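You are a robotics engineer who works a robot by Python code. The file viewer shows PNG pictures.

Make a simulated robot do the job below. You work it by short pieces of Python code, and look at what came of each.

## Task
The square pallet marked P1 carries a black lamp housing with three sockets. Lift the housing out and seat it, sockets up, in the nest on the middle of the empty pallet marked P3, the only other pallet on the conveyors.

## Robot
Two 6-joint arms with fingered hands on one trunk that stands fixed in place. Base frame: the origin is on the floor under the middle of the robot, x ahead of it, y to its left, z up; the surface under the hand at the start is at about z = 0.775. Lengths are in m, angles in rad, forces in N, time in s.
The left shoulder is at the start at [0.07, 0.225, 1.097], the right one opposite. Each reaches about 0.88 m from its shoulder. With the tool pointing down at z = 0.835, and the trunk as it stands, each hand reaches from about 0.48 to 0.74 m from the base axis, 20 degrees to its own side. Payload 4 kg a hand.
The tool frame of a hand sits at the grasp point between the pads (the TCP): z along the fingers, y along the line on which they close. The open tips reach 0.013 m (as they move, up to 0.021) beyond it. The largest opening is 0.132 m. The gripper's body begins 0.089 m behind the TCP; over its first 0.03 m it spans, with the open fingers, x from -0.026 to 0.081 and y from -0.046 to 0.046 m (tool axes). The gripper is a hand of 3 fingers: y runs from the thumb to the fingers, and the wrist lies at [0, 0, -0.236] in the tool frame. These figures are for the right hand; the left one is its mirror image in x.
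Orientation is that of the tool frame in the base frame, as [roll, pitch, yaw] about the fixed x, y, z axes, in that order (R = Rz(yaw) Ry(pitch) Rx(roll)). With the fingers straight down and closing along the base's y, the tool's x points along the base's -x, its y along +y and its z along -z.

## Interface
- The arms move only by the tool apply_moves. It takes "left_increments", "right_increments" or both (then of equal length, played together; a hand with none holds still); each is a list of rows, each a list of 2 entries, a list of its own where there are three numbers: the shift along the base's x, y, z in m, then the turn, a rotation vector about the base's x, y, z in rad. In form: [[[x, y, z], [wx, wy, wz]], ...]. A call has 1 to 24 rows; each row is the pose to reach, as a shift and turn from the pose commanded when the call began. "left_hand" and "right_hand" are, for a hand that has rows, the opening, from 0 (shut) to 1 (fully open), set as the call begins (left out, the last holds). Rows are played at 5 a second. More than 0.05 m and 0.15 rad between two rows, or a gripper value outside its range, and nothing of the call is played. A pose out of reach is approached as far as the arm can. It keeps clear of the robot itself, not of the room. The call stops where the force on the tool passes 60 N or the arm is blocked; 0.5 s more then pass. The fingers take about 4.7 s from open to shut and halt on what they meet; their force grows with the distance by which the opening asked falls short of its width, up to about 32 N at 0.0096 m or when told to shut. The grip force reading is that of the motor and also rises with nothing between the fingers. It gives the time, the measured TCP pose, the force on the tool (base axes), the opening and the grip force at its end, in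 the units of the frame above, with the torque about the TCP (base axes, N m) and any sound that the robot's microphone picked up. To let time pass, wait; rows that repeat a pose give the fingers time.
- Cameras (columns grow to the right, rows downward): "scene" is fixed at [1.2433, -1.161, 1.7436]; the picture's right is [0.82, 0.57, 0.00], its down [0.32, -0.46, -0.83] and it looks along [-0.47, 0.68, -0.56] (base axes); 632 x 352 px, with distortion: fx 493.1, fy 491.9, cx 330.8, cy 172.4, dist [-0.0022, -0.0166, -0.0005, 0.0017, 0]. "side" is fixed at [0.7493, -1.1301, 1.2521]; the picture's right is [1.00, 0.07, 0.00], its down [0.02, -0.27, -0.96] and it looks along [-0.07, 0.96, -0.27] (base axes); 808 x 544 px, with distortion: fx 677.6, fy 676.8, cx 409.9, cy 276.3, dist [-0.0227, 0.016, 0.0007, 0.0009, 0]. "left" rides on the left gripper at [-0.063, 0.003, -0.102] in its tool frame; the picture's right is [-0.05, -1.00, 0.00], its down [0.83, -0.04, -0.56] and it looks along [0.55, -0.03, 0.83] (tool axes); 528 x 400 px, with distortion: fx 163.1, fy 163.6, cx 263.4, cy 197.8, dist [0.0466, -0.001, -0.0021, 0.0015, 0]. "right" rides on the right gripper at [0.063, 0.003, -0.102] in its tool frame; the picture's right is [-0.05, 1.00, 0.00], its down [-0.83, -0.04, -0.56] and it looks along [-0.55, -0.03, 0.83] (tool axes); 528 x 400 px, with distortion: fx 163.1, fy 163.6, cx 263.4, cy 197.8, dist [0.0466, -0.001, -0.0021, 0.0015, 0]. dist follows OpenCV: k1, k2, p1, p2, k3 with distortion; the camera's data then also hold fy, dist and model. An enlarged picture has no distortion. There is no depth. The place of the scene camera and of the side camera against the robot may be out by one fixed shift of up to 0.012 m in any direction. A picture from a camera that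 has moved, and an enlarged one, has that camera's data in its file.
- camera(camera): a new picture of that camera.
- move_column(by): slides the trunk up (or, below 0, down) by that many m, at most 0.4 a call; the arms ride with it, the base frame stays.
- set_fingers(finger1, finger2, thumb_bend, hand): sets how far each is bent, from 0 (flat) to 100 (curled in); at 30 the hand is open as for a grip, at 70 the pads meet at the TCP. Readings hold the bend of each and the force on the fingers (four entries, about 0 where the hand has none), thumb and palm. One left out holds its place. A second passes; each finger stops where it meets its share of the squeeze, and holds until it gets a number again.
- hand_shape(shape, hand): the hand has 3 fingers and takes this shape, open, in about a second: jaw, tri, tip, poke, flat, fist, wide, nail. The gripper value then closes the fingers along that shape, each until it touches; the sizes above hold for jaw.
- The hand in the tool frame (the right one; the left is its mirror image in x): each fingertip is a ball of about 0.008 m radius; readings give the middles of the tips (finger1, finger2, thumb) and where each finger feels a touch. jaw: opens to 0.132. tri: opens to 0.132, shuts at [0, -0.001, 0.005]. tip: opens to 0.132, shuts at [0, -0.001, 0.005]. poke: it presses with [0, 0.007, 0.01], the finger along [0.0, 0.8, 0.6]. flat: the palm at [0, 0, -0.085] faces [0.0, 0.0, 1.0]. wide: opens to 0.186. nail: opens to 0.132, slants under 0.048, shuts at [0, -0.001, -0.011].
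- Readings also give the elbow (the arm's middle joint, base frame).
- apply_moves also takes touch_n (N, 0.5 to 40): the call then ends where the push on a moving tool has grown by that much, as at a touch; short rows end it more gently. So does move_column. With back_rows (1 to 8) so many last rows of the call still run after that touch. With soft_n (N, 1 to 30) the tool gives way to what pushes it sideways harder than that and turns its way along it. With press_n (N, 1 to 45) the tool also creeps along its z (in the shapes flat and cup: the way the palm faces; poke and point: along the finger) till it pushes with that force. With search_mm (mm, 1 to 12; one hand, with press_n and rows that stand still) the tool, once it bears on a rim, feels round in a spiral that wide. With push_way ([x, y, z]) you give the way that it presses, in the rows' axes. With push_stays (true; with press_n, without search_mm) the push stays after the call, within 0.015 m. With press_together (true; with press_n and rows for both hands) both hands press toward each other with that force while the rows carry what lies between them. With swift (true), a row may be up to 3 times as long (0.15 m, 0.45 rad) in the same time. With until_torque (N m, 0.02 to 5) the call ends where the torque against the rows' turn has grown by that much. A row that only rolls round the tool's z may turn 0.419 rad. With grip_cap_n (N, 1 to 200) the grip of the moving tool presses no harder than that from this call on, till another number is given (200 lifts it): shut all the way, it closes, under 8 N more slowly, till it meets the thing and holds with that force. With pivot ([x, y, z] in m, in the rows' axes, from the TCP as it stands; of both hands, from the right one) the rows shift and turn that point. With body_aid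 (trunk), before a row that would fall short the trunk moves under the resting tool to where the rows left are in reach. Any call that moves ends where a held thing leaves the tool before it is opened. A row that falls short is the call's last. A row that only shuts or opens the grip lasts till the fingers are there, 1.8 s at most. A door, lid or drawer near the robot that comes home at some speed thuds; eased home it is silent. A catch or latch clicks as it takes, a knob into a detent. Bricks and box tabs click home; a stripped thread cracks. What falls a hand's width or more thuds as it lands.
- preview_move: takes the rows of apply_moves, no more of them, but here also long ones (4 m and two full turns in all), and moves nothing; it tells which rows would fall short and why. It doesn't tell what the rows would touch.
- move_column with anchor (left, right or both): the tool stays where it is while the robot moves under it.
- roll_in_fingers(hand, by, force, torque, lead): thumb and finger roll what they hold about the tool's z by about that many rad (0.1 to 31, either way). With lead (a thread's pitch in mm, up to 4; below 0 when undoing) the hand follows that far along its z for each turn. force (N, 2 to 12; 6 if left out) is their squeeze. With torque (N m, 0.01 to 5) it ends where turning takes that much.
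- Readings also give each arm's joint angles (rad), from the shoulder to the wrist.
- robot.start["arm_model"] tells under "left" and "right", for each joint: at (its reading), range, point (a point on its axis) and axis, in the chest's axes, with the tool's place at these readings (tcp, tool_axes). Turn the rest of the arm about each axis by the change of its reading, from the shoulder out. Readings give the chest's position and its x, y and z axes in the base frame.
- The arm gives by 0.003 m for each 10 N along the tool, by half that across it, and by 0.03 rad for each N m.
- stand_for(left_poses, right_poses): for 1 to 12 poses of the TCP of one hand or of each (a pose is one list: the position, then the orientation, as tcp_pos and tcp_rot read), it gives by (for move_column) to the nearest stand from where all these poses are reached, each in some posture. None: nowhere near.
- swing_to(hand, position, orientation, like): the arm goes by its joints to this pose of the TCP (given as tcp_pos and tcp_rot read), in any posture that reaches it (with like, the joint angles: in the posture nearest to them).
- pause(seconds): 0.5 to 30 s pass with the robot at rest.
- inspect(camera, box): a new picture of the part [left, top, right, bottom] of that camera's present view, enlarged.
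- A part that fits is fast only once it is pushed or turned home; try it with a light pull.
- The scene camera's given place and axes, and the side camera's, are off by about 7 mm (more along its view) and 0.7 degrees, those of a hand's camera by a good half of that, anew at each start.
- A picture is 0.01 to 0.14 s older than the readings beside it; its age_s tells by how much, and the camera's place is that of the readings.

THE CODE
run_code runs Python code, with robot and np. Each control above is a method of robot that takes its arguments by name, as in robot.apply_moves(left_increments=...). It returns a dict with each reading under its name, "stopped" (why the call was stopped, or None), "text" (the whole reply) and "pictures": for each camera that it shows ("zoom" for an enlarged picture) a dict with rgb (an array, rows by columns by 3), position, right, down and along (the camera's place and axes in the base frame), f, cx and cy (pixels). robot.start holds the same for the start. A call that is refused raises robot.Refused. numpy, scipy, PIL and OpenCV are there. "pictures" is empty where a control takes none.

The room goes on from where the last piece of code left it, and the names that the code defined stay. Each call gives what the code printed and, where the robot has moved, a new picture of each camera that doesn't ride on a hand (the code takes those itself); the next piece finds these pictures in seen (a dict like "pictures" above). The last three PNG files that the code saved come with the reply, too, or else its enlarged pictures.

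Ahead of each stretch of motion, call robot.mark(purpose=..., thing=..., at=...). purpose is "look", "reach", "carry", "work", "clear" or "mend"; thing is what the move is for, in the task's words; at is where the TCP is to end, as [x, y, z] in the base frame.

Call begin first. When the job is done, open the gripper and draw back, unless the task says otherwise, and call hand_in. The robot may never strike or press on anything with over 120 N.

Request:
begin()

```text
The code runs in /workdir/runs/start0.
time: 0.0
left_tcp_pos: [0.5479, 0.2259, 1.206]
left_tcp_rot: [3.142, -0.002, -3.141]
left_force: [-0.1, -0.3, 0.3]
left_ft_torque: [-0.02, -0.03, -0.02]
left_width: 0.1318
left_grasp_force: 0.2
left_shape: jaw
left_bend: [30.0, 30.0, 30.0]
left_finger forces: [0.0, 0.1, 0.0, 0.0, 0.1, 0.0]
left_fingertips: [[-0.0115, 0.0739, 0.0047], [0.012, 0.0742, 0.0051], [-0.0001, -0.0744, 0.0037]]
left_joint angles: [2.798, 0.0, 0.0, 1.126, 0.0, -1.655, 1.571]
left_elbow: [0.2096, 0.2261, 1.3922]
right_tcp_pos: [0.67, -0.2259, 1.1154]
right_tcp_rot: [3.141, -0.007, -3.141]
right_force: [-0.1, 0.7, 0.1]
right_ft_torque: [-0.01, -0.03, 0.02]
right_width: 0.1319
right_grasp_force: 0.1
right_shape: jaw
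right_bend: [30.0, 30.0, 30.0]
right_finger forces: [0.1, 0.1, 0.0, 0.1, 0.0, 0.0]
right_fingertips: [[0.0117, 0.0746, 0.0047], [-0.0119, 0.0742, 0.0054], [-0.0003, -0.075, 0.0038]]
right_joint angles: [2.258, 0.0, 0.0, 0.51, 0.0, -1.737, -1.571]
right_elbow: [0.3389, -0.2226, 1.2772]
trunk travel left (down, up): [-0.63, 0.21]
chest position: [0.0223, 0.0006, 1.0971]
chest axes: [[0.9998, 0.0, -0.0191], [0.0, 1.0, 0.0], [0.0191, 0.0, 0.9998]]
at 0 s; pictures: scene, side
```

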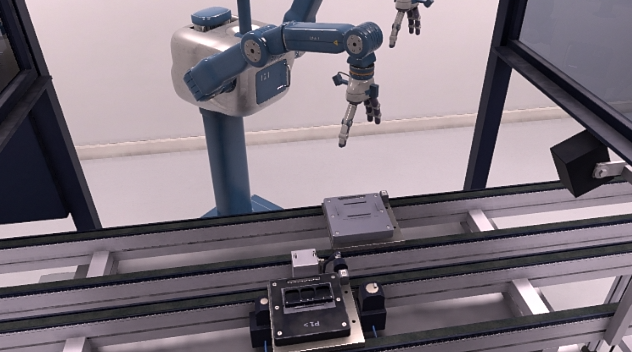

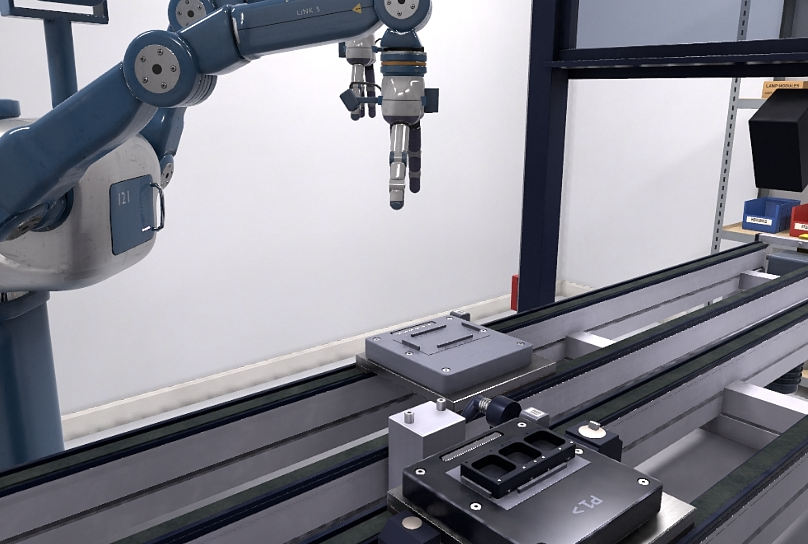

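```python
from PIL import Image
import cv2, json
print(robot.start.keys())
for k,v in robot.start['pictures'].items():
    print(k,{a:(b if a!='rgb' else b.shape) for a,b in v.items()})
Z={}
def zoom(name,cam,box):
    r=robot.inspect(camera=cam,box=box)
    p=r['pictures']['zoom']; Z[name]=p
    Image.fromarray(p['rgb']).save(name+'.png')
    print(name,{a:(b if a!='rgb' else b.shape) for a,b in p.items()})
    return p
zoom('s1','side',[440,405,600,515])
zoom('s3','side',[355,295,555,415])
zoom('c1','scene',[260,265,370,350])
print(robot.start['arm_model'])
```

```text
dict_keys(['stopped', 'text', 'time', 'left_tcp_pos', 'left_tcp_rot', 'left_force', 'left_ft_torque', 'left_width', 'left_grasp_force', 'left_shape', 'left_bend', 'left_finger forces', 'left_fingertips', 'left_joint angles', 'left_elbow', 'right_tcp_pos', 'right_tcp_rot', 'right_force', 'right_ft_torque', 'right_width', 'right_grasp_force', 'right_shape', 'right_bend', 'right_finger forces', 'right_fingertips', 'right_joint angles', 'right_elbow', 'trunk travel left (down, up)', 'chest position', 'chest axes', 'pictures', 'arm_model'])
scene {'position': array([ 1.2433, -1.161 ,  1.7436]), 'right': array([0.8205, 0.5716, 0.    ]), 'down': array([ 0.3225, -0.4629, -0.8257]), 'along': array([-0.472 ,  0.6775, -0.5641]), 'f': 493.1, 'cx': 330.8, 'cy': 172.4, 'fy': 491.9, 'dist': array([-0.0022, -0.0166, -0.0005,  0.0017,  0.    ]), 'model': 'radial', 'age_s': 0.071, 'rgb': (352, 632, 3)}
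right {'position': array([ 0.607 , -0.2224,  1.2186]), 'right': array([ 5.110e-02,  9.987e-01, -6.000e-04]), 'down': array([ 0.8353, -0.0425,  0.5482]), 'along': array([ 0.5475, -0.0285, -0.8364]), 'f': 163.1, 'cx': 263.4, 'cy': 197.8, 'fy': 163.6, 'dist': array([ 0.0466, -0.001 , -0.0021,  0.0015,  0.    ]), 'model': 'radial', 'age_s': 0.038, 'rgb': (400, 528, 3)}
left {'position': array([0.6111, 0.2284, 1.3077]), 'right': array([ 0.0521, -0.9987, -0.0014]), 'down': array([-0.8297, -0.0441,  0.5565]), 'along': array([-0.5557, -0.0279, -0.8309]), 'f': 163.1, 'cx': 263.4, 'cy': 197.8, 'fy': 163.6, 'dist': array([ 0.0466, -0.001 , -0.0021,  0.0015,  0.    ]), 'model': 'radial', 'age_s': 0.014, 'rgb': (400, 528, 3)}
side {'position': array([ 0.7493, -1.1301,  1.2521]), 'right': array([0.9977, 0.0677, 0.    ]), 'down': array([ 0.018 , -0.2655, -0.9639]), 'along': array([-0.0652,  0.9617, -0.2661]), 'f': 677.6, 'cx': 409.9, 'cy': 276.3, 'fy': 676.8, 'dist': array([-0.0227,  0.016 ,  0.0007,  0.0009,  0.    ]), 'model': 'radial', 'age_s': 0.085, 'rgb': (544, 808, 3)}
s1 {'position': array([ 0.7493, -1.1301,  1.2521]), 'right': array([0.9977, 0.0677, 0.    ]), 'down': array([ 0.018 , -0.2655, -0.9639]), 'along': array([-0.0652,  0.9617, -0.2661]), 'f': 3334.6, 'cx': -139.2, 'cy': -634.3, 'age_s': 0.085, 'rgb': (545, 808, 3)}
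s3 {'position': array([ 0.7493, -1.1301,  1.2521]), 'right': array([0.9977, 0.0677, 0.    ]), 'down': array([ 0.018 , -0.2655, -0.9639]), 'along': array([-0.0652,  0.9617, -0.2661]), 'f': 2733.9, 'cx': 221.9, 'cy': -45.6, 'age_s': 0.085, 'rgb': (545, 808, 3)}
c1 {'position': array([ 1.2433, -1.161 ,  1.7436]), 'right': array([0.8205, 0.5716, 0.    ]), 'down': array([ 0.3225, -0.4629, -0.8257]), 'along': array([-0.472 ,  0.6775, -0.5641]), 'f': 2024.5, 'cx': 381.2, 'cy': -381.1, 'age_s': 0.071, 'rgb': (351, 632, 3)}
{'left': {'at': [2.79724, 0.0, 0.0, 1.12574, 0.0, -1.65387, 1.5708], 'range': [[-1.15192, 2.96706], [-0.40143, 2.56563], [0.0, 0.0], [0.03491, 2.51327], [-2.86234, 2.86234], [-2.00713, 2.00713], [-3.00197, 3.00197]], 'point': [[0.049, 0.155, 0.0014], [0.049, 0.225, 0.0014], [0.0799, 0.225, 0.0931], [0.1805, 0.225, 0.2974], [0.2777, 0.225, 0.3394], [0.492, 0.225, 0.3652], [0.4941, 0.225, 0.3102]], 'axis': [[0.0, -1.0, 0.0], [-0.9476, 0.0, 0.3195], [0.0, 0.0, 0.0], [0.0, 1.0, -0.0001], [-0.9928, 0.0, -0.1196], [0.0, -1.0, 0.0], [-0.0367, 0.0, 0.9993]], 'slides': [False, False, False, False, False, False, False], 'tcp': [0.5007, 0.225, 0.129], 'tool_axes': [[-0.9993, 0.0, -0.0367], [0.0, 1.0, 0.0], [0.0367, 0.0, -0.9993]]}, 'right': {'at': [2.25915, 0.0, 0.0, 0.50981, 0.00017, -1.73748, -1.57097], 'range': [[-1.15192, 2.96706], [-0.40143, 2.56563], [0.0, 0.0], [0.03491, 2.51327], [-2.86234, 2.86234], [-2.00713, 2.00713], [-3.00197, 3.00197]], 'point': [[0.049, -0.155, 0.0014], [0.049, -0.225, 0.0014], [0.1225, -0.225, 0.0642], [0.3136, -0.225, 0.1882], [0.4073, -0.225, 0.2376], [0.619, -0.225, 0.28], [0.6207, -0.225, 0.225]], 'axis': [[0.0, -1.0, 0.0], [0.6499, 0.0, -0.76], [0.0, 0.0, 0.0], [0.0, 1.0, 0.0], [0.9805, 0.0, 0.1964], [0.0, -1.0, -0.0002], [0.0311, 0.0002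, -0.9995]], 'slides': [False, False, False, False, False, False, False], 'tcp': [0.6263, -0.225, 0.0437], 'tool_axes': [[-0.9995, -0.0001, -0.0311], [-0.0001, 1.0, 0.0002], [0.0311, 0.0002, -0.9995]]}}
at 0 s; pictures: s1.png, s3.png, c1.png
```

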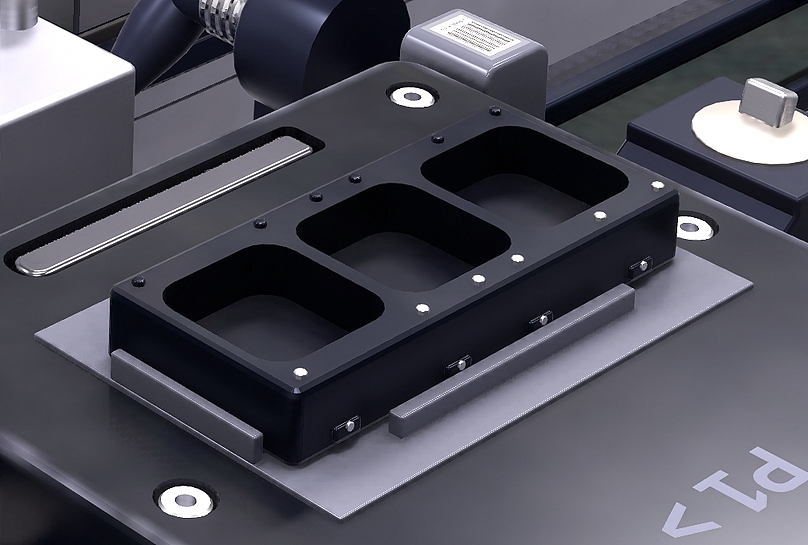

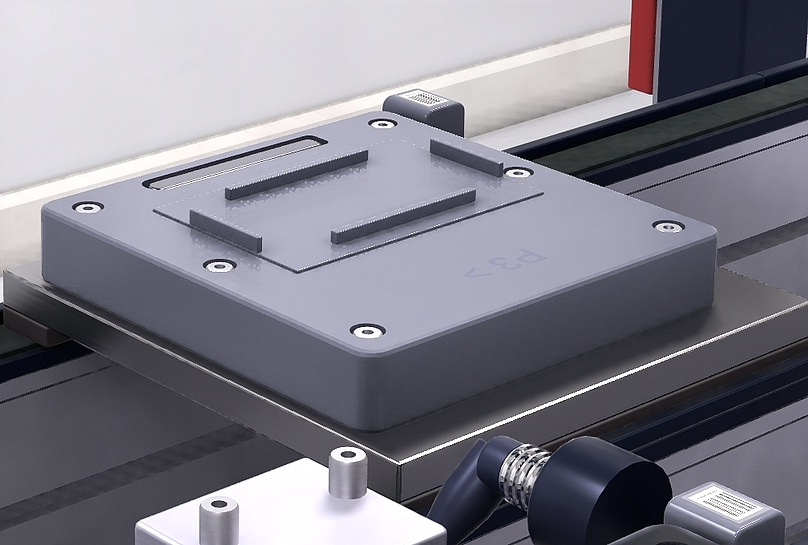

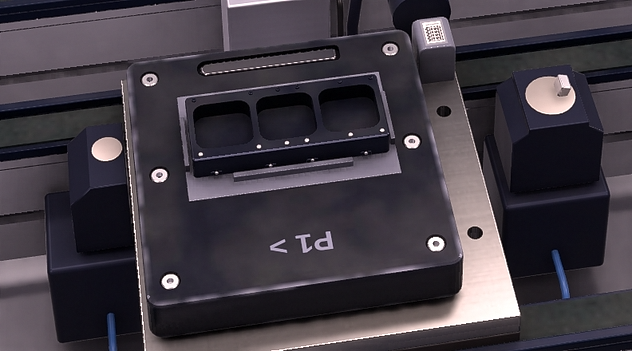

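```python
zoom('c3','scene',[315,188,405,250])
zoom('c1b','scene',[275,276,345,318])
r=robot.camera(camera='right'); Z['r0']=r['pictures']['right']
Image.fromarray(Z['r0']['rgb']).resize((1056,800),Image.LANCZOS).save('r0.png')
```

```text
c3 {'position': array([ 1.2433, -1.161 ,  1.7436]), 'right': array([0.8205, 0.5716, 0.    ]), 'down': array([ 0.3225, -0.4629, -0.8257]), 'along': array([-0.472 ,  0.6775, -0.5641]), 'f': 2784.0, 'cx': 151.4, 'cy': -88.3, 'age_s': 0.071, 'rgb': (351, 632, 3)}
c1b {'position': array([ 1.2433, -1.161 ,  1.7436]), 'right': array([0.8205, 0.5716, 0.    ]), 'down': array([ 0.3225, -0.4629, -0.8257]), 'along': array([-0.472 ,  0.6775, -0.5641]), 'f': 4105.9, 'cx': 489.7, 'cy': -865.5, 'age_s': 0.071, 'rgb': (351, 632, 3)}
at 0 s; pictures: c3.png, c1b.png, r0.png
```

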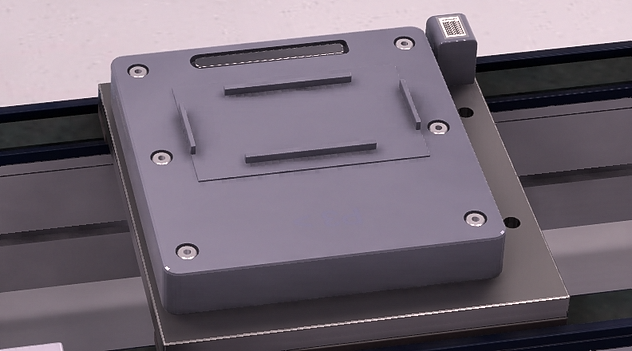

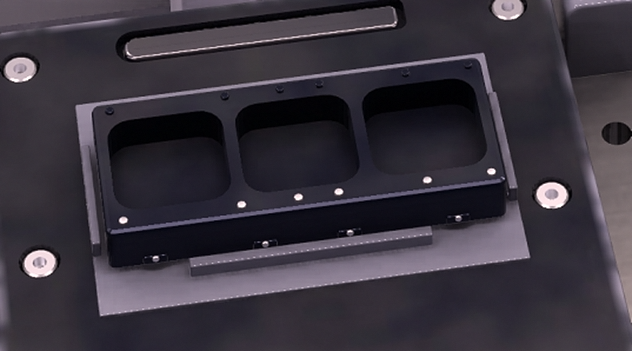

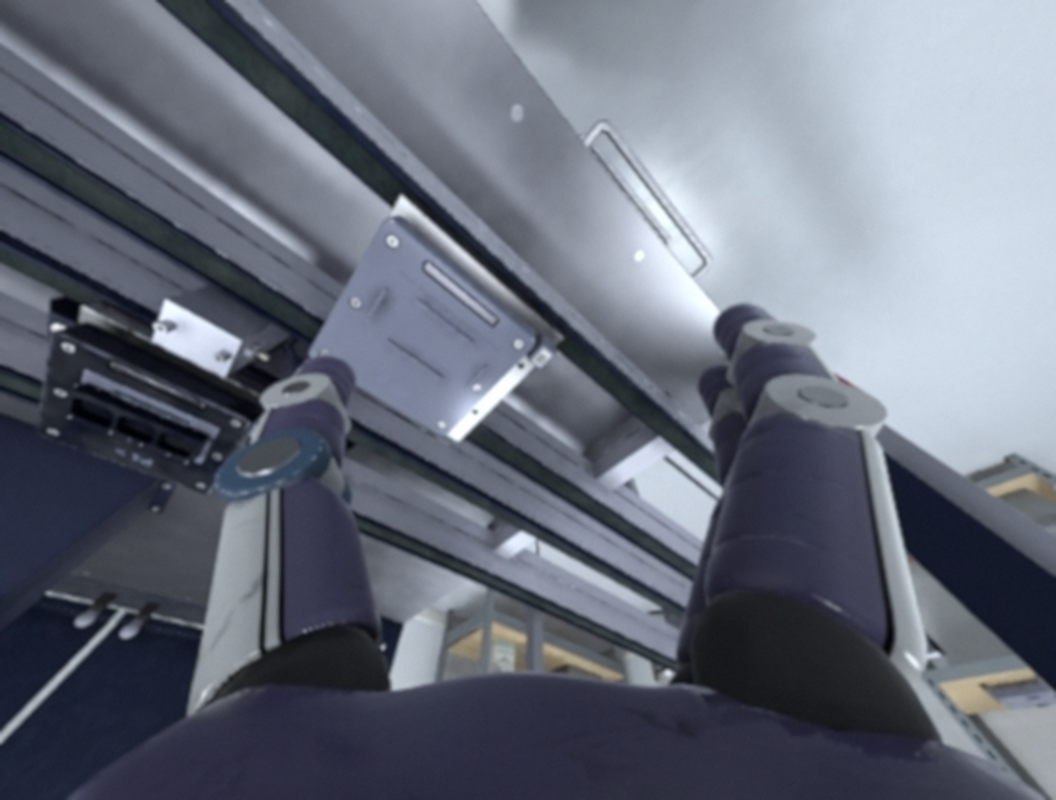

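```python
from scipy.spatial.transform import Rotation as Rot
from scipy.optimize import least_squares
np.set_printoptions(precision=4,suppress=True,linewidth=160)
def ray(p,uv):
    fy=p.get('fy',p['f'])
    if 'dist' in p:
        K=np.array([[p['f'],0,p['cx']],[0,fy,p['cy']],[0,0,1]])
        x,y=cv2.undistortPointsIter(np.array([[uv]],float),K,np.array(p['dist']),None,None,(3,100,1e-9))[0,0]
    else:
        x,y=(uv[0]-p['cx'])/p['f'],(uv[1]-p['cy'])/fy
    d=x*p['right']+y*p['down']+p['along']
    return np.array(p['position']),d/np.linalg.norm(d)
def tri(obs):
    A=np.zeros((3,3));b=np.zeros(3);rs=[]
    for n,uv in obs:
        o,d=ray(Z[n],uv);M=np.eye(3)-np.outer(d,d);A+=M;b+=M@o;rs.append((o,M))
    X=np.linalg.solve(A,b)
    return X,np.array([np.linalg.norm(M@(X-o)) for o,M in rs])
def onz(n,uv,z):
    o,d=ray(Z[n],uv);return o+d*(z-o[2])/d[2]
s3=[(87,207),(382,124),(219,266),(518,173),(367,331),(668,227)]
c3=[(137,71),(403,43),(161,157),(438,127),(187,251),(476,218)]
for a,b in zip(s3,c3): print(tri([('s3',a),('c3',b)]))
print()
for a,b in [((412,97),(507,6)),((185,499),(39,262)),((692,227),(551,194)),((300,372),(123,219)),((657,184),(491,171)),((139,282),(109,110)),((495,110),(468,65))]:
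    print(tri([('s1',a),('c1b',b)]))
zoom('s1w','side',[395,395,675,544])
zoom('r3','right',[150,95,290,225])
zoom('r1','right',[10,140,140,260])
```

```text
(array([ 0.6492, -0.3177,  0.9455]), array([0.003, 0.003]))
(array([ 0.7414, -0.2293,  0.9458]), array([0.0038, 0.0038]))
(array([ 0.6943, -0.3632,  0.9451]), array([0.0032, 0.0032]))
(array([ 0.7866, -0.2748,  0.9456]), array([0.0039, 0.0039]))
(array([ 0.7396, -0.4091,  0.9451]), array([0.0032, 0.0032]))
(array([ 0.8317, -0.3201,  0.9452]), array([0.0039, 0.0039]))

(array([ 0.8144, -0.5358,  0.9448]), array([0.0034, 0.0034]))
(array([ 0.7674, -0.6704,  0.944 ]), array([0.0028, 0.0028]))
(array([ 0.86  , -0.5827,  0.9456]), array([0.0036, 0.0036]))
(array([ 0.7853, -0.6585,  0.9599]), array([0.003, 0.003]))
(array([ 0.8509, -0.5959,  0.9609]), array([0.0033, 0.0033]))
(array([ 0.7602, -0.633 ,  0.9597]), array([0.0029, 0.0029]))
(array([ 0.8259, -0.5701,  0.9604]), array([0.0031, 0.0031]))
s1w {'position': array([ 0.7493, -1.1301,  1.2521]), 'right': array([0.9977, 0.0677, 0.    ]), 'down': array([ 0.018 , -0.2655, -0.9639]), 'along': array([-0.0652,  0.9617, -0.2661]), 'f': 1947.9, 'cx': 43.2, 'cy': -263.5, 'age_s': 0.085, 'rgb': (545, 808, 3)}
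r3 {'position': array([ 0.607 , -0.2224,  1.2186]), 'right': array([ 0.0511,  0.9987, -0.0006]), 'down': array([ 0.8353, -0.0425,  0.5482]), 'along': array([ 0.5475, -0.0285, -0.8364]), 'f': 511.3, 'cx': 396.7, 'cy': 314.1, 'age_s': 0.038, 'rgb': (399, 528, 3)}
r1 {'position': array([ 0.607 , -0.2224,  1.2186]), 'right': array([ 0.0511,  0.9987, -0.0006]), 'down': array([ 0.8353, -0.0425,  0.5482]), 'along': array([ 0.5475, -0.0285, -0.8364]), 'f': 559.7, 'cx': 870.7, 'cy': 191.3, 'age_s': 0.038, 'rgb': (399, 528, 3)}
at 0 s; pictures: s1w.png, r3.png, r1.png
```

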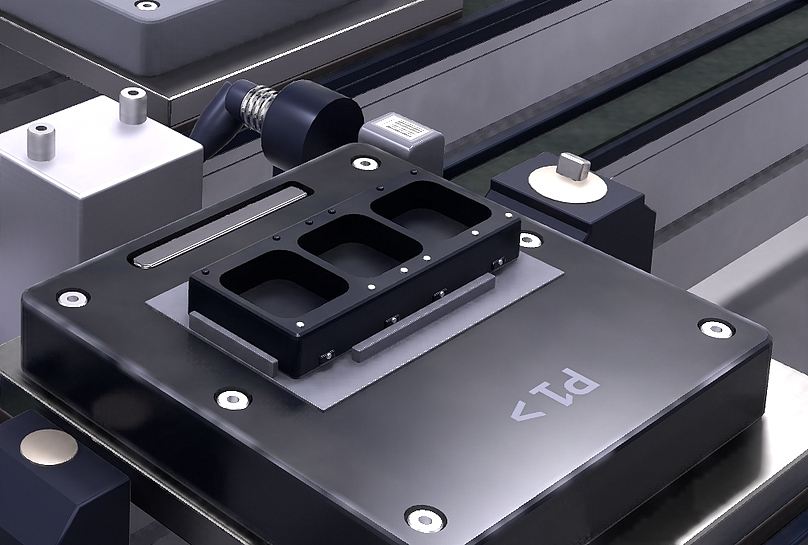

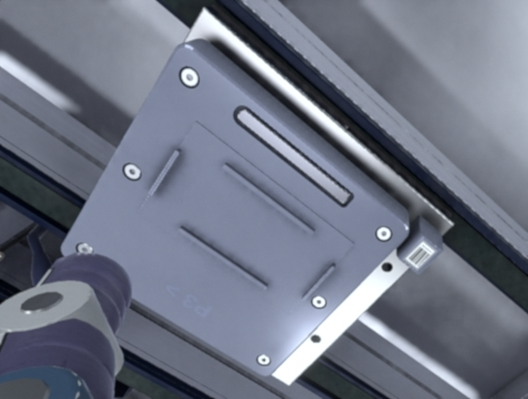

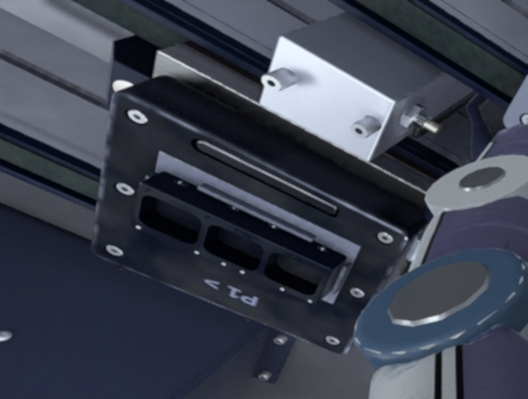

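```python
r3=[(189,76),(384,233),(131,171),(319,301),(85,249),(264,359)]
for a,b,c in zip(s3,c3,r3): print(tri([('s3',a),('c3',b),('r3',c)]), tri([('s3',a),('r3',c)])[0], tri([('c3',b),('r3',c)])[0])
s1w=[(72,298),(365,163),(233,399),(527,240),(425,520),(716,329)]
c1=[(150,79),(390,49),(159,175),(412,141),(170,281),(436,243)]
r1=[(137,117),(385,238),(125,189),(357,293),(114,251),(332,340)]
for a,b,c in zip(s1w,c1,r1): print(tri([('s1w',a),('c1',b),('r1',c)]), tri([('s1w',a),('r1',c)])[0], tri([('c1',b),('r1',c)])[0])
def toolR(az,tilt,flip=False):
    z=np.array([np.sin(tilt)*np.cos(az),np.sin(tilt)*np.sin(az),-np.cos(tilt)])
    y=np.array([-np.sin(az),np.cos(az),0.])
    if flip:y=-y
    return np.column_stack([np.cross(y,z),y,z])
def pose(p,R): return list(map(float,p))+list(map(float,Rot.from_matrix(R).as_euler('xyz')))
for flip in (False,True):
  for t in (0,30,45,50,55,60,65,70,75):
    R=toolR(np.radians(-46.3),np.radians(t),flip)
    print(flip,t,robot.stand_for(right_poses=[pose([0.806,-0.614,0.955],R)])['text'], '|',robot.stand_for(right_poses=[pose([0.733,-0.311,0.955],R)])['text'])
```

```text
(array([ 0.6473, -0.3225,  0.9475]), array([0.0052, 0.0041, 0.0067])) [ 0.6468 -0.3255  0.9454] [ 0.6448 -0.3218  0.9501]
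(array([ 0.738 , -0.2327,  0.945 ]), array([0.0061, 0.0056, 0.0085])) [ 0.738  -0.2355  0.942 ] [ 0.7342 -0.2322  0.9466]
(array([ 0.692 , -0.3672,  0.9464]), array([0.0052, 0.0042, 0.0065])) [ 0.6919 -0.3707  0.9442] [ 0.6891 -0.366   0.9486]
(array([ 0.7832, -0.2775,  0.9441]), array([0.006 , 0.0057, 0.0083])) [ 0.7836 -0.2807  0.9411] [ 0.7791 -0.2764  0.9453]
(array([ 0.7369, -0.4114,  0.9451]), array([0.0051, 0.0039, 0.0062])) [ 0.7371 -0.415   0.9431] [ 0.7336 -0.4098  0.9466]
(array([ 0.8283, -0.3222,  0.9434]), array([0.0058, 0.0056, 0.008 ])) [ 0.829  -0.3257  0.9404] [ 0.8241 -0.3207  0.9443]
(array([ 0.7209, -0.6242,  0.9438]), array([0.0033, 0.0023, 0.0023])) [ 0.7215 -0.6271  0.9428] [ 0.7191 -0.6227  0.945 ]
(array([ 0.8119, -0.5356,  0.9432]), array([0.0047, 0.0032, 0.0048])) [ 0.8127 -0.539   0.9416] [ 0.8085 -0.5334  0.9438]
(array([ 0.766 , -0.6698,  0.9427]), array([0.0036, 0.0025, 0.0022])) [ 0.767  -0.6724  0.9416] [ 0.7637 -0.668   0.9436]
(array([ 0.8573, -0.5809,  0.9424]), array([0.005 , 0.0036, 0.0045])) [ 0.8585 -0.5844  0.9406] [ 0.8534 -0.5781  0.9427]
(array([ 0.8114, -0.7155,  0.942 ]), array([0.0039, 0.003 , 0.0021])) [ 0.8126 -0.7182  0.9408] [ 0.8088 -0.7132  0.9427]
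(array([ 0.9024, -0.6264,  0.9416]), array([0.0054, 0.0039, 0.0047])) [ 0.9038 -0.6299  0.9398] [ 0.8982 -0.6232  0.9415]
False 0 by: None | by: None
False 30 by: None | by: 0.0
False 45 by: None | by: 0.0
False 50 by: None | by: 0.0
False 55 by: None | by: 0.0
False 60 by: None | by: 0.0
False 65 by: None | by: 0.0
False 70 by: None | by: 0.0
False 75 by: None | by: 0.0
True 0 by: None | by: None
True 30 by: None | by: 0.0
True 45 by: None | by: 0.0
True 50 by: None | by: 0.0
True 55 by: None | by: 0.0
True 60 by: None | by: 0.0
True 65 by: None | by: 0.0
True 70 by: None | by: 0.0
True 75 by: None | by: 0.0
at 0 s; pictures: scene, side
```

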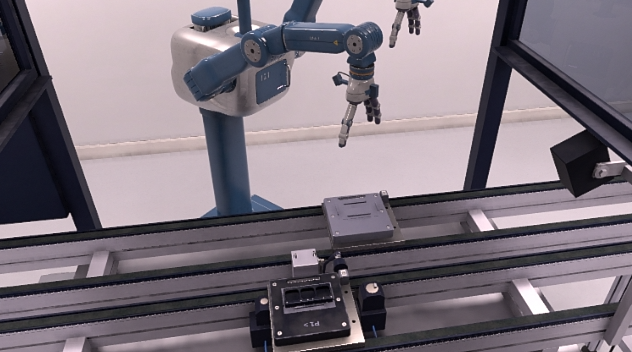

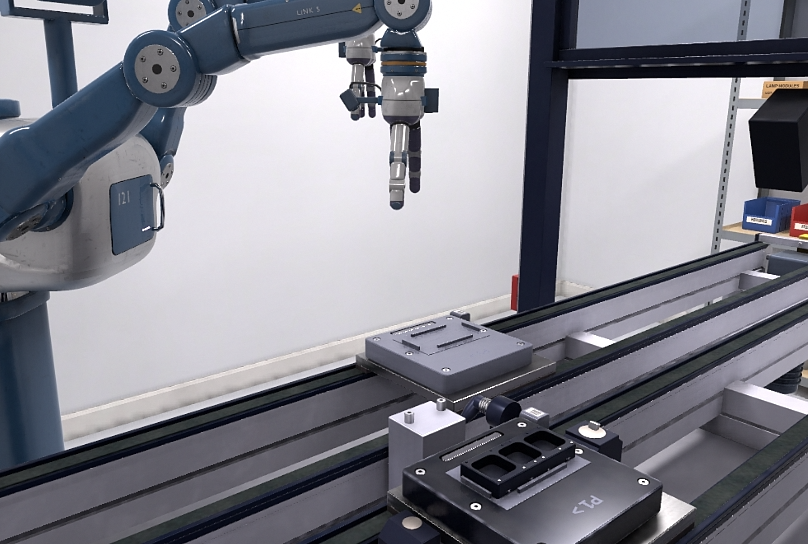

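```python
import time
t0=time.time()
S=np.array([0.0713,-0.2244])
H=np.array([0.803,-0.614])
u=(H-S)/np.linalg.norm(H-S); print(np.linalg.norm(H-S),np.degrees(np.arctan2(u[1],u[0])))
def ok(p,R):
    r=robot.stand_for(right_poses=[pose(p,R)])
    return r['by']
def maxr(R,z=0.955):
    lo,hi=0.7,0.9;b=None
    for i in range(6):
        m=(lo+hi)/2
        k=ok([*(S+u*m),z],R)
        if k is not None: lo=m;b=k
        else: hi=m
    return round(lo,4),b
for t in (45,55,65,75,85):
    print(t,[maxr(toolR(np.radians(a),np.radians(t))) for a in (-28,-46)],time.time()-t0)
```

```text
0.8289590158747294 -28.033455734541537
45 [(0.775, 0.0), (0.7656, 0.0)] 1.6264808177947998
55 [(0.8031, 0.0), (0.7906, 0.0)] 3.158376693725586
65 [(0.8219, 0.0), (0.8063, 0.0)] 4.694570779800415
75 [(0.8375, -0.1), (0.8219, -0.1)] 6.27553915977478
85 [(0.8438, -0.1), (0.8281, -0.1)] 7.864092111587524
at 0 s; pictures: scene, side
```

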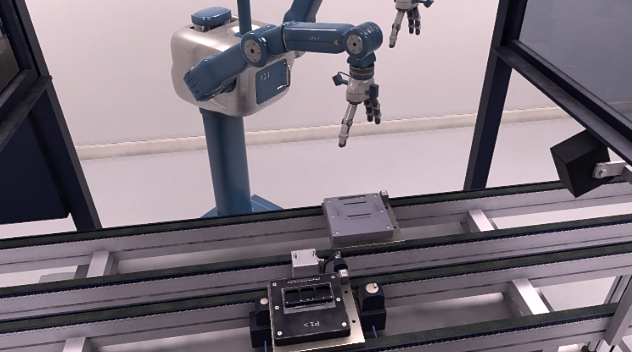

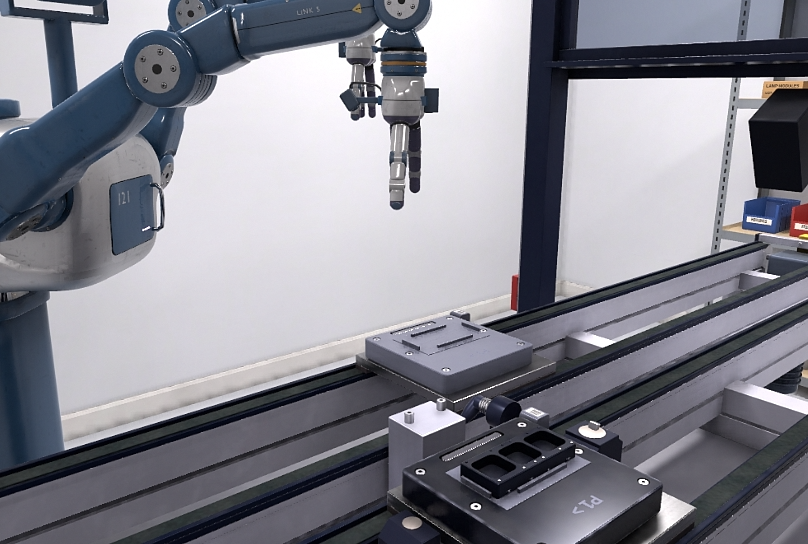

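```python
st=robot.start
P0=np.array(st['right_tcp_pos']);R0=Rot.from_euler('xyz',st['right_tcp_rot']).as_matrix()
def prev(poses,P=None,R=None):
    P=P0 if P is None else P;R=R0 if R is None else R
    rows=[[list(map(float,np.array(p)-P)),list(map(float,Rot.from_matrix(r@R.T).as_rotvec()))] for p,r in poses]
    return robot.preview_move(right_increments=rows)
for az in (-28,-46):
  for t in (0,30,45,55,65,75):
    r=prev([([0.803,-0.614,0.955],toolR(np.radians(az),np.radians(t)))])
    print(az,t,r['text'])
print(r.keys())
```

```text
-28 0 right hand would fall short: row 1 (row 1: the arm is stretched; short by 0.428 m and 0.471 rad; no clear posture reaches the last pose from here; with body_aid the robot looks for a place from which the rows are in reach)
right fingertips at the last pose, as now bent (base frame): [[0.822, -0.542, 0.949], [0.843, -0.553, 0.95], [0.762, -0.679, 0.95]]
-28 30 right hand would fall short: row 1 (row 1: the arm is stretched; short by 0.221 m and 0.349 rad; no clear posture reaches the last pose from here; with body_aid the robot looks for a place from which the rows are in reach)
right fingertips at the last pose, as now bent (base frame): [[0.826, -0.544, 0.944], [0.844, -0.554, 0.956], [0.764, -0.68, 0.951]]
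-28 45 right hand would fall short: row 1 (row 1: the arm is stretched; short by 0.03 m and 0.07 rad; no clear posture reaches the last pose from here; with body_aid the robot looks for a place from which the rows are in reach)
right fingertips at the last pose, as now bent (base frame): [[0.828, -0.546, 0.942], [0.843, -0.553, 0.959], [0.765, -0.681, 0.952]]
-28 55 every row is in reach
right fingertips at the last pose, as now bent (base frame): [[0.83, -0.547, 0.942], [0.842, -0.553, 0.962], [0.765, -0.681, 0.952]]
-28 65 every row is in reach
right fingertips at the last pose, as now bent (base frame): [[0.832, -0.548, 0.941], [0.841, -0.552, 0.963], [0.765, -0.681, 0.953]]
-28 75 right hand would fall short: row 1 (row 1: joint 4 at its end (1 is at the shoulder); short by 0.033 m and 0.105 rad; another posture of the arm reaches the last pose; with body_aid the robot looks for a place from which the rows are in reach)
right fingertips at the last pose, as now bent (base frame): [[0.834, -0.549, 0.941], [0.839, -0.551, 0.965], [0.766, -0.681, 0.953]]
-46 0 right hand would fall short: row 1 (row 1: the arm is stretched; short by 0.428 m and 0.785 rad; no clear posture reaches the last pose from here; with body_aid the robot looks for a place from which the rows are in reach)
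right fingertips at the last pose, as now bent (base frame): [[0.843, -0.553, 0.949], [0.859, -0.57, 0.95], [0.744, -0.665, 0.95]]
-46 30 right hand would fall short: row 1 (row 1: the arm is stretched; short by 0.233 m and 0.506 rad; no clear posture reaches the last pose from here; with body_aid the robot looks for a place from which the rows are in reach)
right fingertips at the last pose, as now bent (base frame): [[0.845, -0.556, 0.944], [0.86, -0.571, 0.956], [0.745, -0.667, 0.951]]
-46 45 right hand would fall short: row 1 (row 1: the arm is stretched; short by 0.056 m and 0.14 rad; no clear posture reaches the last pose from here; with body_aid the robot looks for a place from which the rows are in reach)
right fingertips at the last pose, as now bent (base frame): [[0.848, -0.558, 0.942], [0.859, -0.57, 0.96], [0.746, -0.667, 0.951]]
-46 55 every row is in reach
right fingertips at the last pose, as now bent (base frame): [[0.849, -0.56, 0.942], [0.858, -0.569, 0.961], [0.746, -0.668, 0.952]]
-46 65 every row is in reach
right fingertips at the last pose, as now bent (base frame): [[0.851, -0.562, 0.941], [0.857, -0.568, 0.963], [0.746, -0.668, 0.953]]
-46 75 every row is in reach
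right fingertips at the last pose, as now bent (base frame): [[0.852, -0.563, 0.941], [0.856, -0.567, 0.965], [0.746, -0.668, 0.953]]
dict_keys(['stopped', 'text', 'every row is in reach', 'right fingertips at the last pose, as now bent (base frame)', 'pictures'])
at 0 s; pictures: scene, side
```

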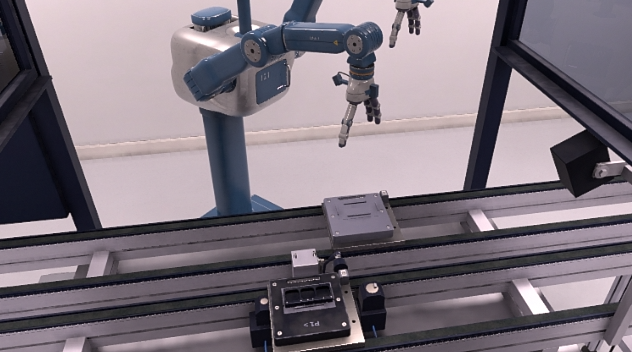

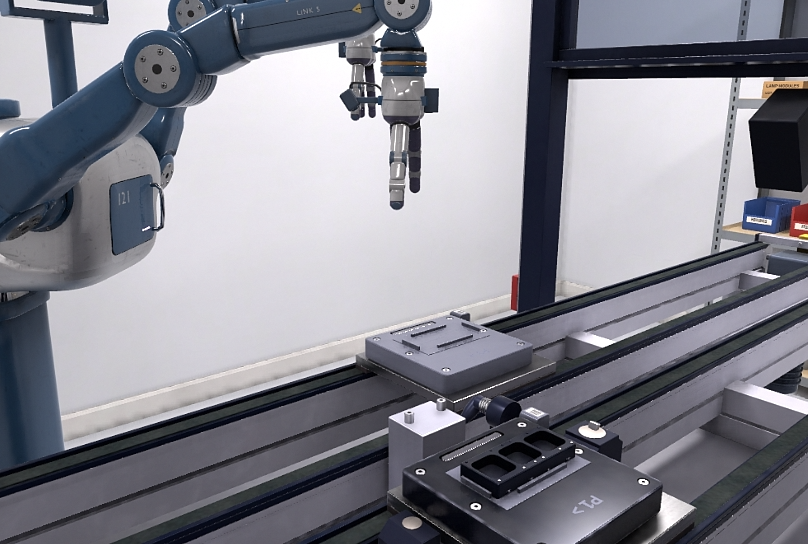

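```python
zoom('hs','side',[330,60,470,220])
zoom('hc','scene',[320,70,400,155])
zoom('hr','right',[90,130,470,400])
```

```text
hs {'position': array([ 0.7493, -1.1301,  1.2521]), 'right': array([0.9977, 0.0677, 0.    ]), 'down': array([ 0.018 , -0.2655, -0.9639]), 'along': array([-0.0652,  0.9617, -0.2661]), 'f': 2295.7, 'cx': 437.8, 'cy': 736.1, 'age_s': 0.085, 'rgb': (545, 808, 3)}
hc {'position': array([ 1.2433, -1.161 ,  1.7436]), 'right': array([0.8205, 0.5716, 0.    ]), 'down': array([ 0.3225, -0.4629, -0.8257]), 'along': array([-0.472 ,  0.6775, -0.5641]), 'f': 2030.5, 'cx': 195.9, 'cy': 422.7, 'age_s': 0.071, 'rgb': (351, 632, 3)}
hr {'position': array([ 0.607 , -0.2224,  1.2186]), 'right': array([ 0.0511,  0.9987, -0.0006]), 'down': array([ 0.8353, -0.0425,  0.5482]), 'along': array([ 0.5475, -0.0285, -0.8364]), 'f': 240.5, 'cx': 244.1, 'cy': 115.9, 'age_s': 0.038, 'rgb': (399, 528, 3)}
at 0 s; pictures: hs.png, hc.png, hr.png
```

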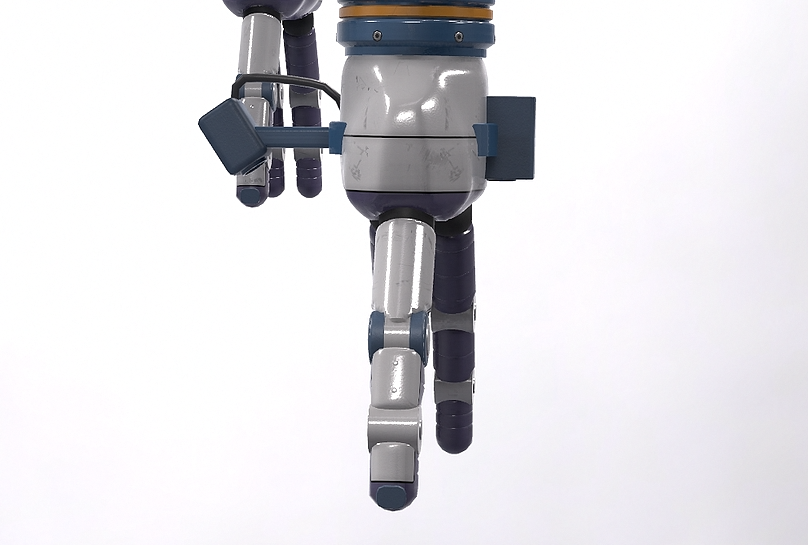

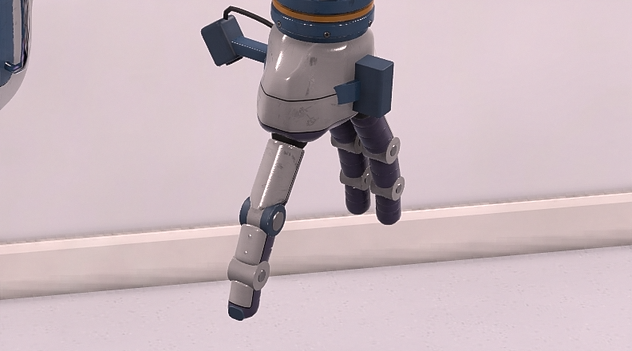

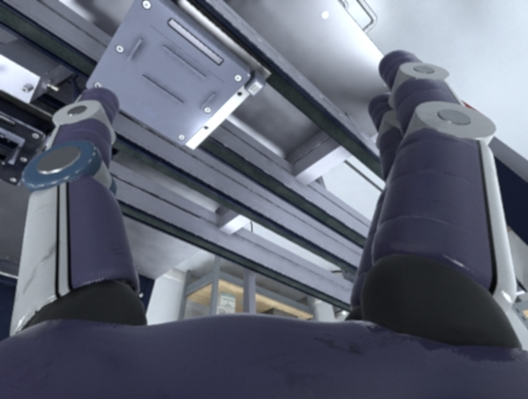

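```python
zoom('s1a','side',[440,440,560,515])
zoom('s1b','side',[490,415,610,495])
zoom('s3a','side',[385,305,500,375])
```

```text
s1a {'position': array([ 0.7493, -1.1301,  1.2521]), 'right': array([0.9977, 0.0677, 0.    ]), 'down': array([ 0.018 , -0.2655, -0.9639]), 'along': array([-0.0652,  0.9617, -0.2661]), 'f': 4552.1, 'cx': -202.3, 'cy': -1083.2, 'age_s': 0.085, 'rgb': (545, 808, 3)}
s1b {'position': array([ 0.7493, -1.1301,  1.2521]), 'right': array([0.9977, 0.0677, 0.    ]), 'down': array([ 0.018 , -0.2655, -0.9639]), 'along': array([-0.0652,  0.9617, -0.2661]), 'f': 4545.9, 'cx': -537.8, 'cy': -929.9, 'age_s': 0.085, 'rgb': (545, 808, 3)}
s3a {'position': array([ 0.7493, -1.1301,  1.2521]), 'right': array([0.9977, 0.0677, 0.    ]), 'down': array([ 0.018 , -0.2655, -0.9639]), 'along': array([-0.0652,  0.9617, -0.2661]), 'f': 4761.7, 'cx': 174.9, 'cy': -175.7, 'age_s': 0.085, 'rgb': (545, 808, 3)}
at 0 s; pictures: s1a.png, s1b.png, s3a.png
```

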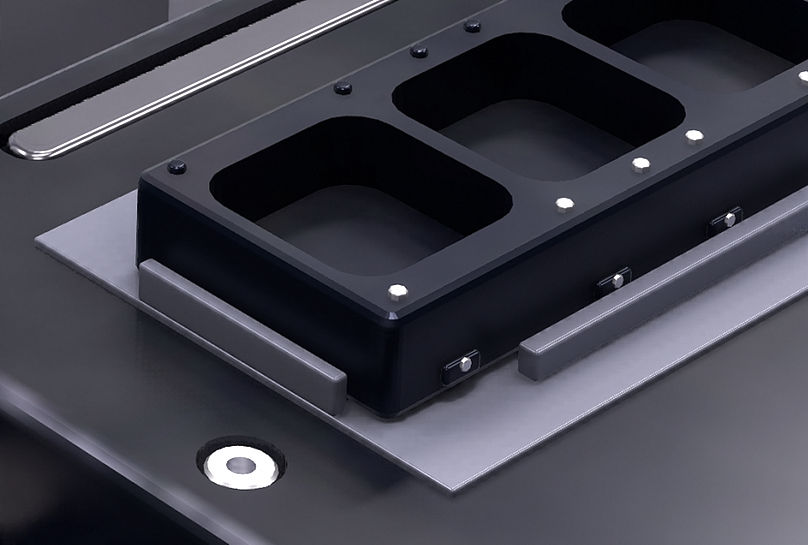

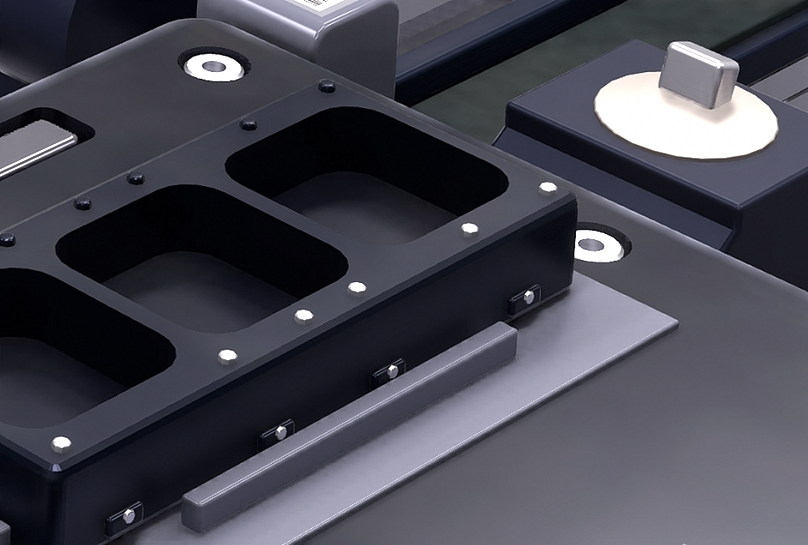

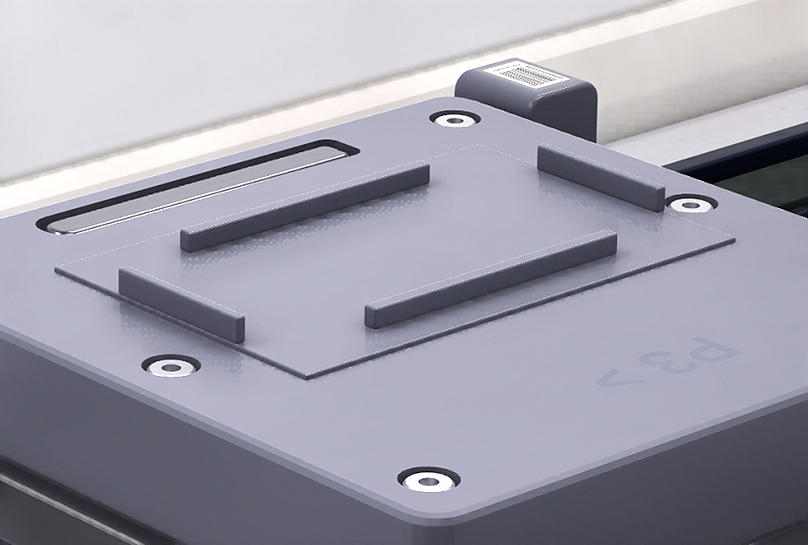

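```python
# obs: (picture, body, pointname, uv); body: 'P1','P3','H'(housing at P1) or fixed world point
camof={}; handpose={}
for n in Z: camof[n]={'s':'side','c':'scene','r':'right'}.get(n[0])
camof.update(hs='side',hc='scene',hr='right')
for n in ('r0','r1','r3','hr'): handpose[n]=(P0,R0)
OBS=[]
sn=['BL','BR','ML','MR','FL','FR']
for n,b,l in (('s3','P3',s3),('c3','P3',c3),('r3','P3',r3),('s1w','P1',s1w),('c1','P1',c1),('r1','P1',r1)):
    for k,uv in zip(sn,l):
        if n=='r3' and k=='FL': continue
        OBS.append((n,b,k,uv))
OBS+=[('s1','P1','BR',(412,97)),('s1','P1','ML',(185,499)),('s1a','P1','ML',(240,465)),('s1b','P1','BR',(214,66)),('s1b','P1','MR',(591,244)),
('c1b','P1','BL',(20,69)),('c1b','P1','ML',(39,262)),('c1b','P1','MR',(551,194)),
('s3a','P3','BR',(455,120)),('s3a','P3','MR',(691,205)),('s3a','P3','ML',(171,367)),('s3a','P3','FL',(429,481))]
free={}
def addf(k,b,lst):
    for n,uv in lst: OBS.append((n,b,k,uv))
    free.setdefault(k,np.zeros(3))
addf('pinFL','P1',[('s1',(300,372)),('c1b',(123,219)),('s1a',(398,291)),('r1',(138,227))])
addf('pinFR','P1',[('s1',(657,184)),('c1b',(491,171)),('s1b',(547,186)),('r1',(311,301))])
addf('pinBL','P1',[('s1',(139,281)),('c1b',(109,110)),('s1a',(177,165))])
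addf('pinBR','P1',[('s1',(495,110)),('c1b',(468,65)),('s1b',(327,85))])
addf('plFL','P1',[('s1a',(452,491)),('c1b',(101,316))]);addf('plFL','P3',[('s3a',(306,376)),('c3',(199,181))])
addf('plFR','P1',[('s1b',(678,321)),('c1b',(529,257))]);addf('plFR','P3',[('s3a',(735,238)),('c3',(430,155))])
addf('plBL','P1',[('s1a',(35,239)),('c1b',(76,105))]);addf('plBL','P3',[('s3a',(55,267))])
# rib top corners
addf('rFl_out','P1',[('s1a',(537,352)),('c1b',(191,266))]);addf('rFl_out','P3',[('s3a',(375,310)),('c3',(246,157))])
addf('rFr_out','P1',[('s1b',(517,330)),('c1b',(432,234))]);addf('rFr_out','P3',[('s3a',(617,232)),('c3',(377,143))])
addf('rLf_out','P1',[('s1a',(335,382)),('c1b',(92,244))]);addf('rLf_out','P3',[('s3a',(238,320))])
addf('rBl_in','P3',[('s3a',(190,234)),('c3',(225,90))])
addf('rBr_in','P3',[('s3a',(430,164)),('c3',(351,77))])
addf('rRf_in','P3',[('s3a',(658,189)),('c3',(417,123))])
W={}
def addtips(n,P,R,tips,uvs):
    for i,uv in uvs.items():
        k=n+'_t%d'%i;W[k]=P+R@np.array(tips[i]);OBS.append((n,'W',k,uv))
T0=[[0.012,0.0743,0.005],[-0.012,0.0743,0.005],[0,-0.0748,0.0038]]
addtips('hs',P0,R0,T0,{2:(393,488),1:(454,436)})
addtips('hc',P0,R0,T0,{2:(240,308),0:(357,203),1:(388,213)})
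def proj(p,X,o=None,M=None):
    o=np.array(p['position']) if o is None else o
    M=np.array([p['right'],p['down'],p['along']]) if M is None else M
    c=M@(X-o);x,y=c[0]/c[2],c[1]/c[2]
    if 'dist' in p:
        k1,k2,p1,p2,k3=p['dist'];r2=x*x+y*y;s=1+k1*r2+k2*r2*r2
        x,y=x*s+2*p1*x*y+p2*(r2+2*x*x),y*s+p1*(r2+2*y*y)+2*p2*x*y
    return np.array([p['f']*x+p['cx'],p.get('fy',p['f'])*y+p['cy']])
def unpack(x):
    d={'side':x[0:6],'scene':x[6:12],'right':x[12:18],'P1':x[18:22],'P3':x[22:26],'a':x[26:28]}
    for i,k in enumerate(free): d[k]=x[28+3*i:31+3*i]
    a,b=d['a']
    for k,v in zip(sn,[(-a,b),(a,b),(-a,0),(a,0),(-a,-b),(a,-b)]): d[k]=np.array([*v,0])
    return d
def campose(n,d):
    p=Z[n];c=d[camof[n]];M=np.array([p['right'],p['down'],p['along']])
    return np.array(p['position'])+M.T@c[:3],Rot.from_rotvec(c[3:]).as_matrix()@M
def Rz(a): return Rot.from_rotvec([0,0,a]).as_matrix()
def world(d,b,q): return d[b][:3]+Rz(d[b][3])@np.array(q)
def res(x,show=False):
    d=unpack(x);r=[];cp={}
    for n,b,k,uv in OBS:
        if n not in cp: cp[n]=campose(n,d)
        X=W[k] if b=='W' else world(d,b,d[k])
        e=proj(Z[n],X,*cp[n])-uv
        if show and np.abs(e).max()>1.8: print(n,b,k,e)
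        r+=list(e/(2 if b=='W' else 1))
    for c,s in (('side',1),('scene',1),('right',.55)):
        r+=list(d[c][:3]/(0.008*s))+list(d[c][3:]/(0.01*s))
    r.append((d['P1'][2]-d['P3'][2])/0.002)
    return np.array(r)
def fit():
    global D
    x0=np.r_[np.zeros(18),0.812,-0.625,0.943,0.77,0.738,-0.322,0.944,0.77,0.064,0.064,np.concatenate(list(free.values()))]
    s=least_squares(res,x0,loss='soft_l1',x_scale=0.001);D=unpack(s.x);res(s.x,True)
    sd=unpack(np.sqrt(np.diag(np.linalg.inv(s.jac.T@s.jac))))
    for k in D:
        if k not in sn: print(k,D[k],'+-',sd[k] if k in('P1','P3') else '')
    for k in free: free[k]=D[k].copy()
fit()
```

```text
hc W hc_t2 [ 1.9119 -2.288 ]
side [ 0.0023  0.0075  0.0046 -0.0041  0.0095  0.0088] +- 
scene [0.0011 0.0008 0.0007 0.0064 0.0056 0.0051] +- 
right [ 0.0022  0.0039  0.0015  0.0077  0.0069 -0.0081] +- 
P1 [ 0.8125 -0.6314  0.9418  0.7852] +- [0.0019 0.0026 0.0013 0.0042]
P3 [ 0.7376 -0.3267  0.942   0.786 ] +- [0.0008 0.0018 0.0012 0.0043]
a [0.0639 0.0637] +- 
pinFL [-0.0429 -0.0038  0.0155] +- 
pinFR [ 0.048  -0.0036  0.0156] +- 
pinBL [-0.0429  0.0315  0.0155] +- 
pinBR [0.048  0.0318 0.0153] +- 
plFL [-0.0504 -0.0196  0.0009] +- 
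plFR [ 0.0547 -0.0197  0.0012] +- 
plBL [-0.0506  0.0477  0.0011] +- 
rFl_out [-0.0275 -0.0119  0.0052] +- 
rFr_out [ 0.0318 -0.0119  0.0052] +- 
rLf_out [-0.0506 -0.0018  0.0059] +- 
rBl_in [-0.0278  0.037   0.0051] +- 
rBr_in [0.0314 0.0366 0.0054] +- 
rRf_in [ 0.053  -0.0019  0.0061] +-
at 0 s; pictures: none, as the robot has not moved
```

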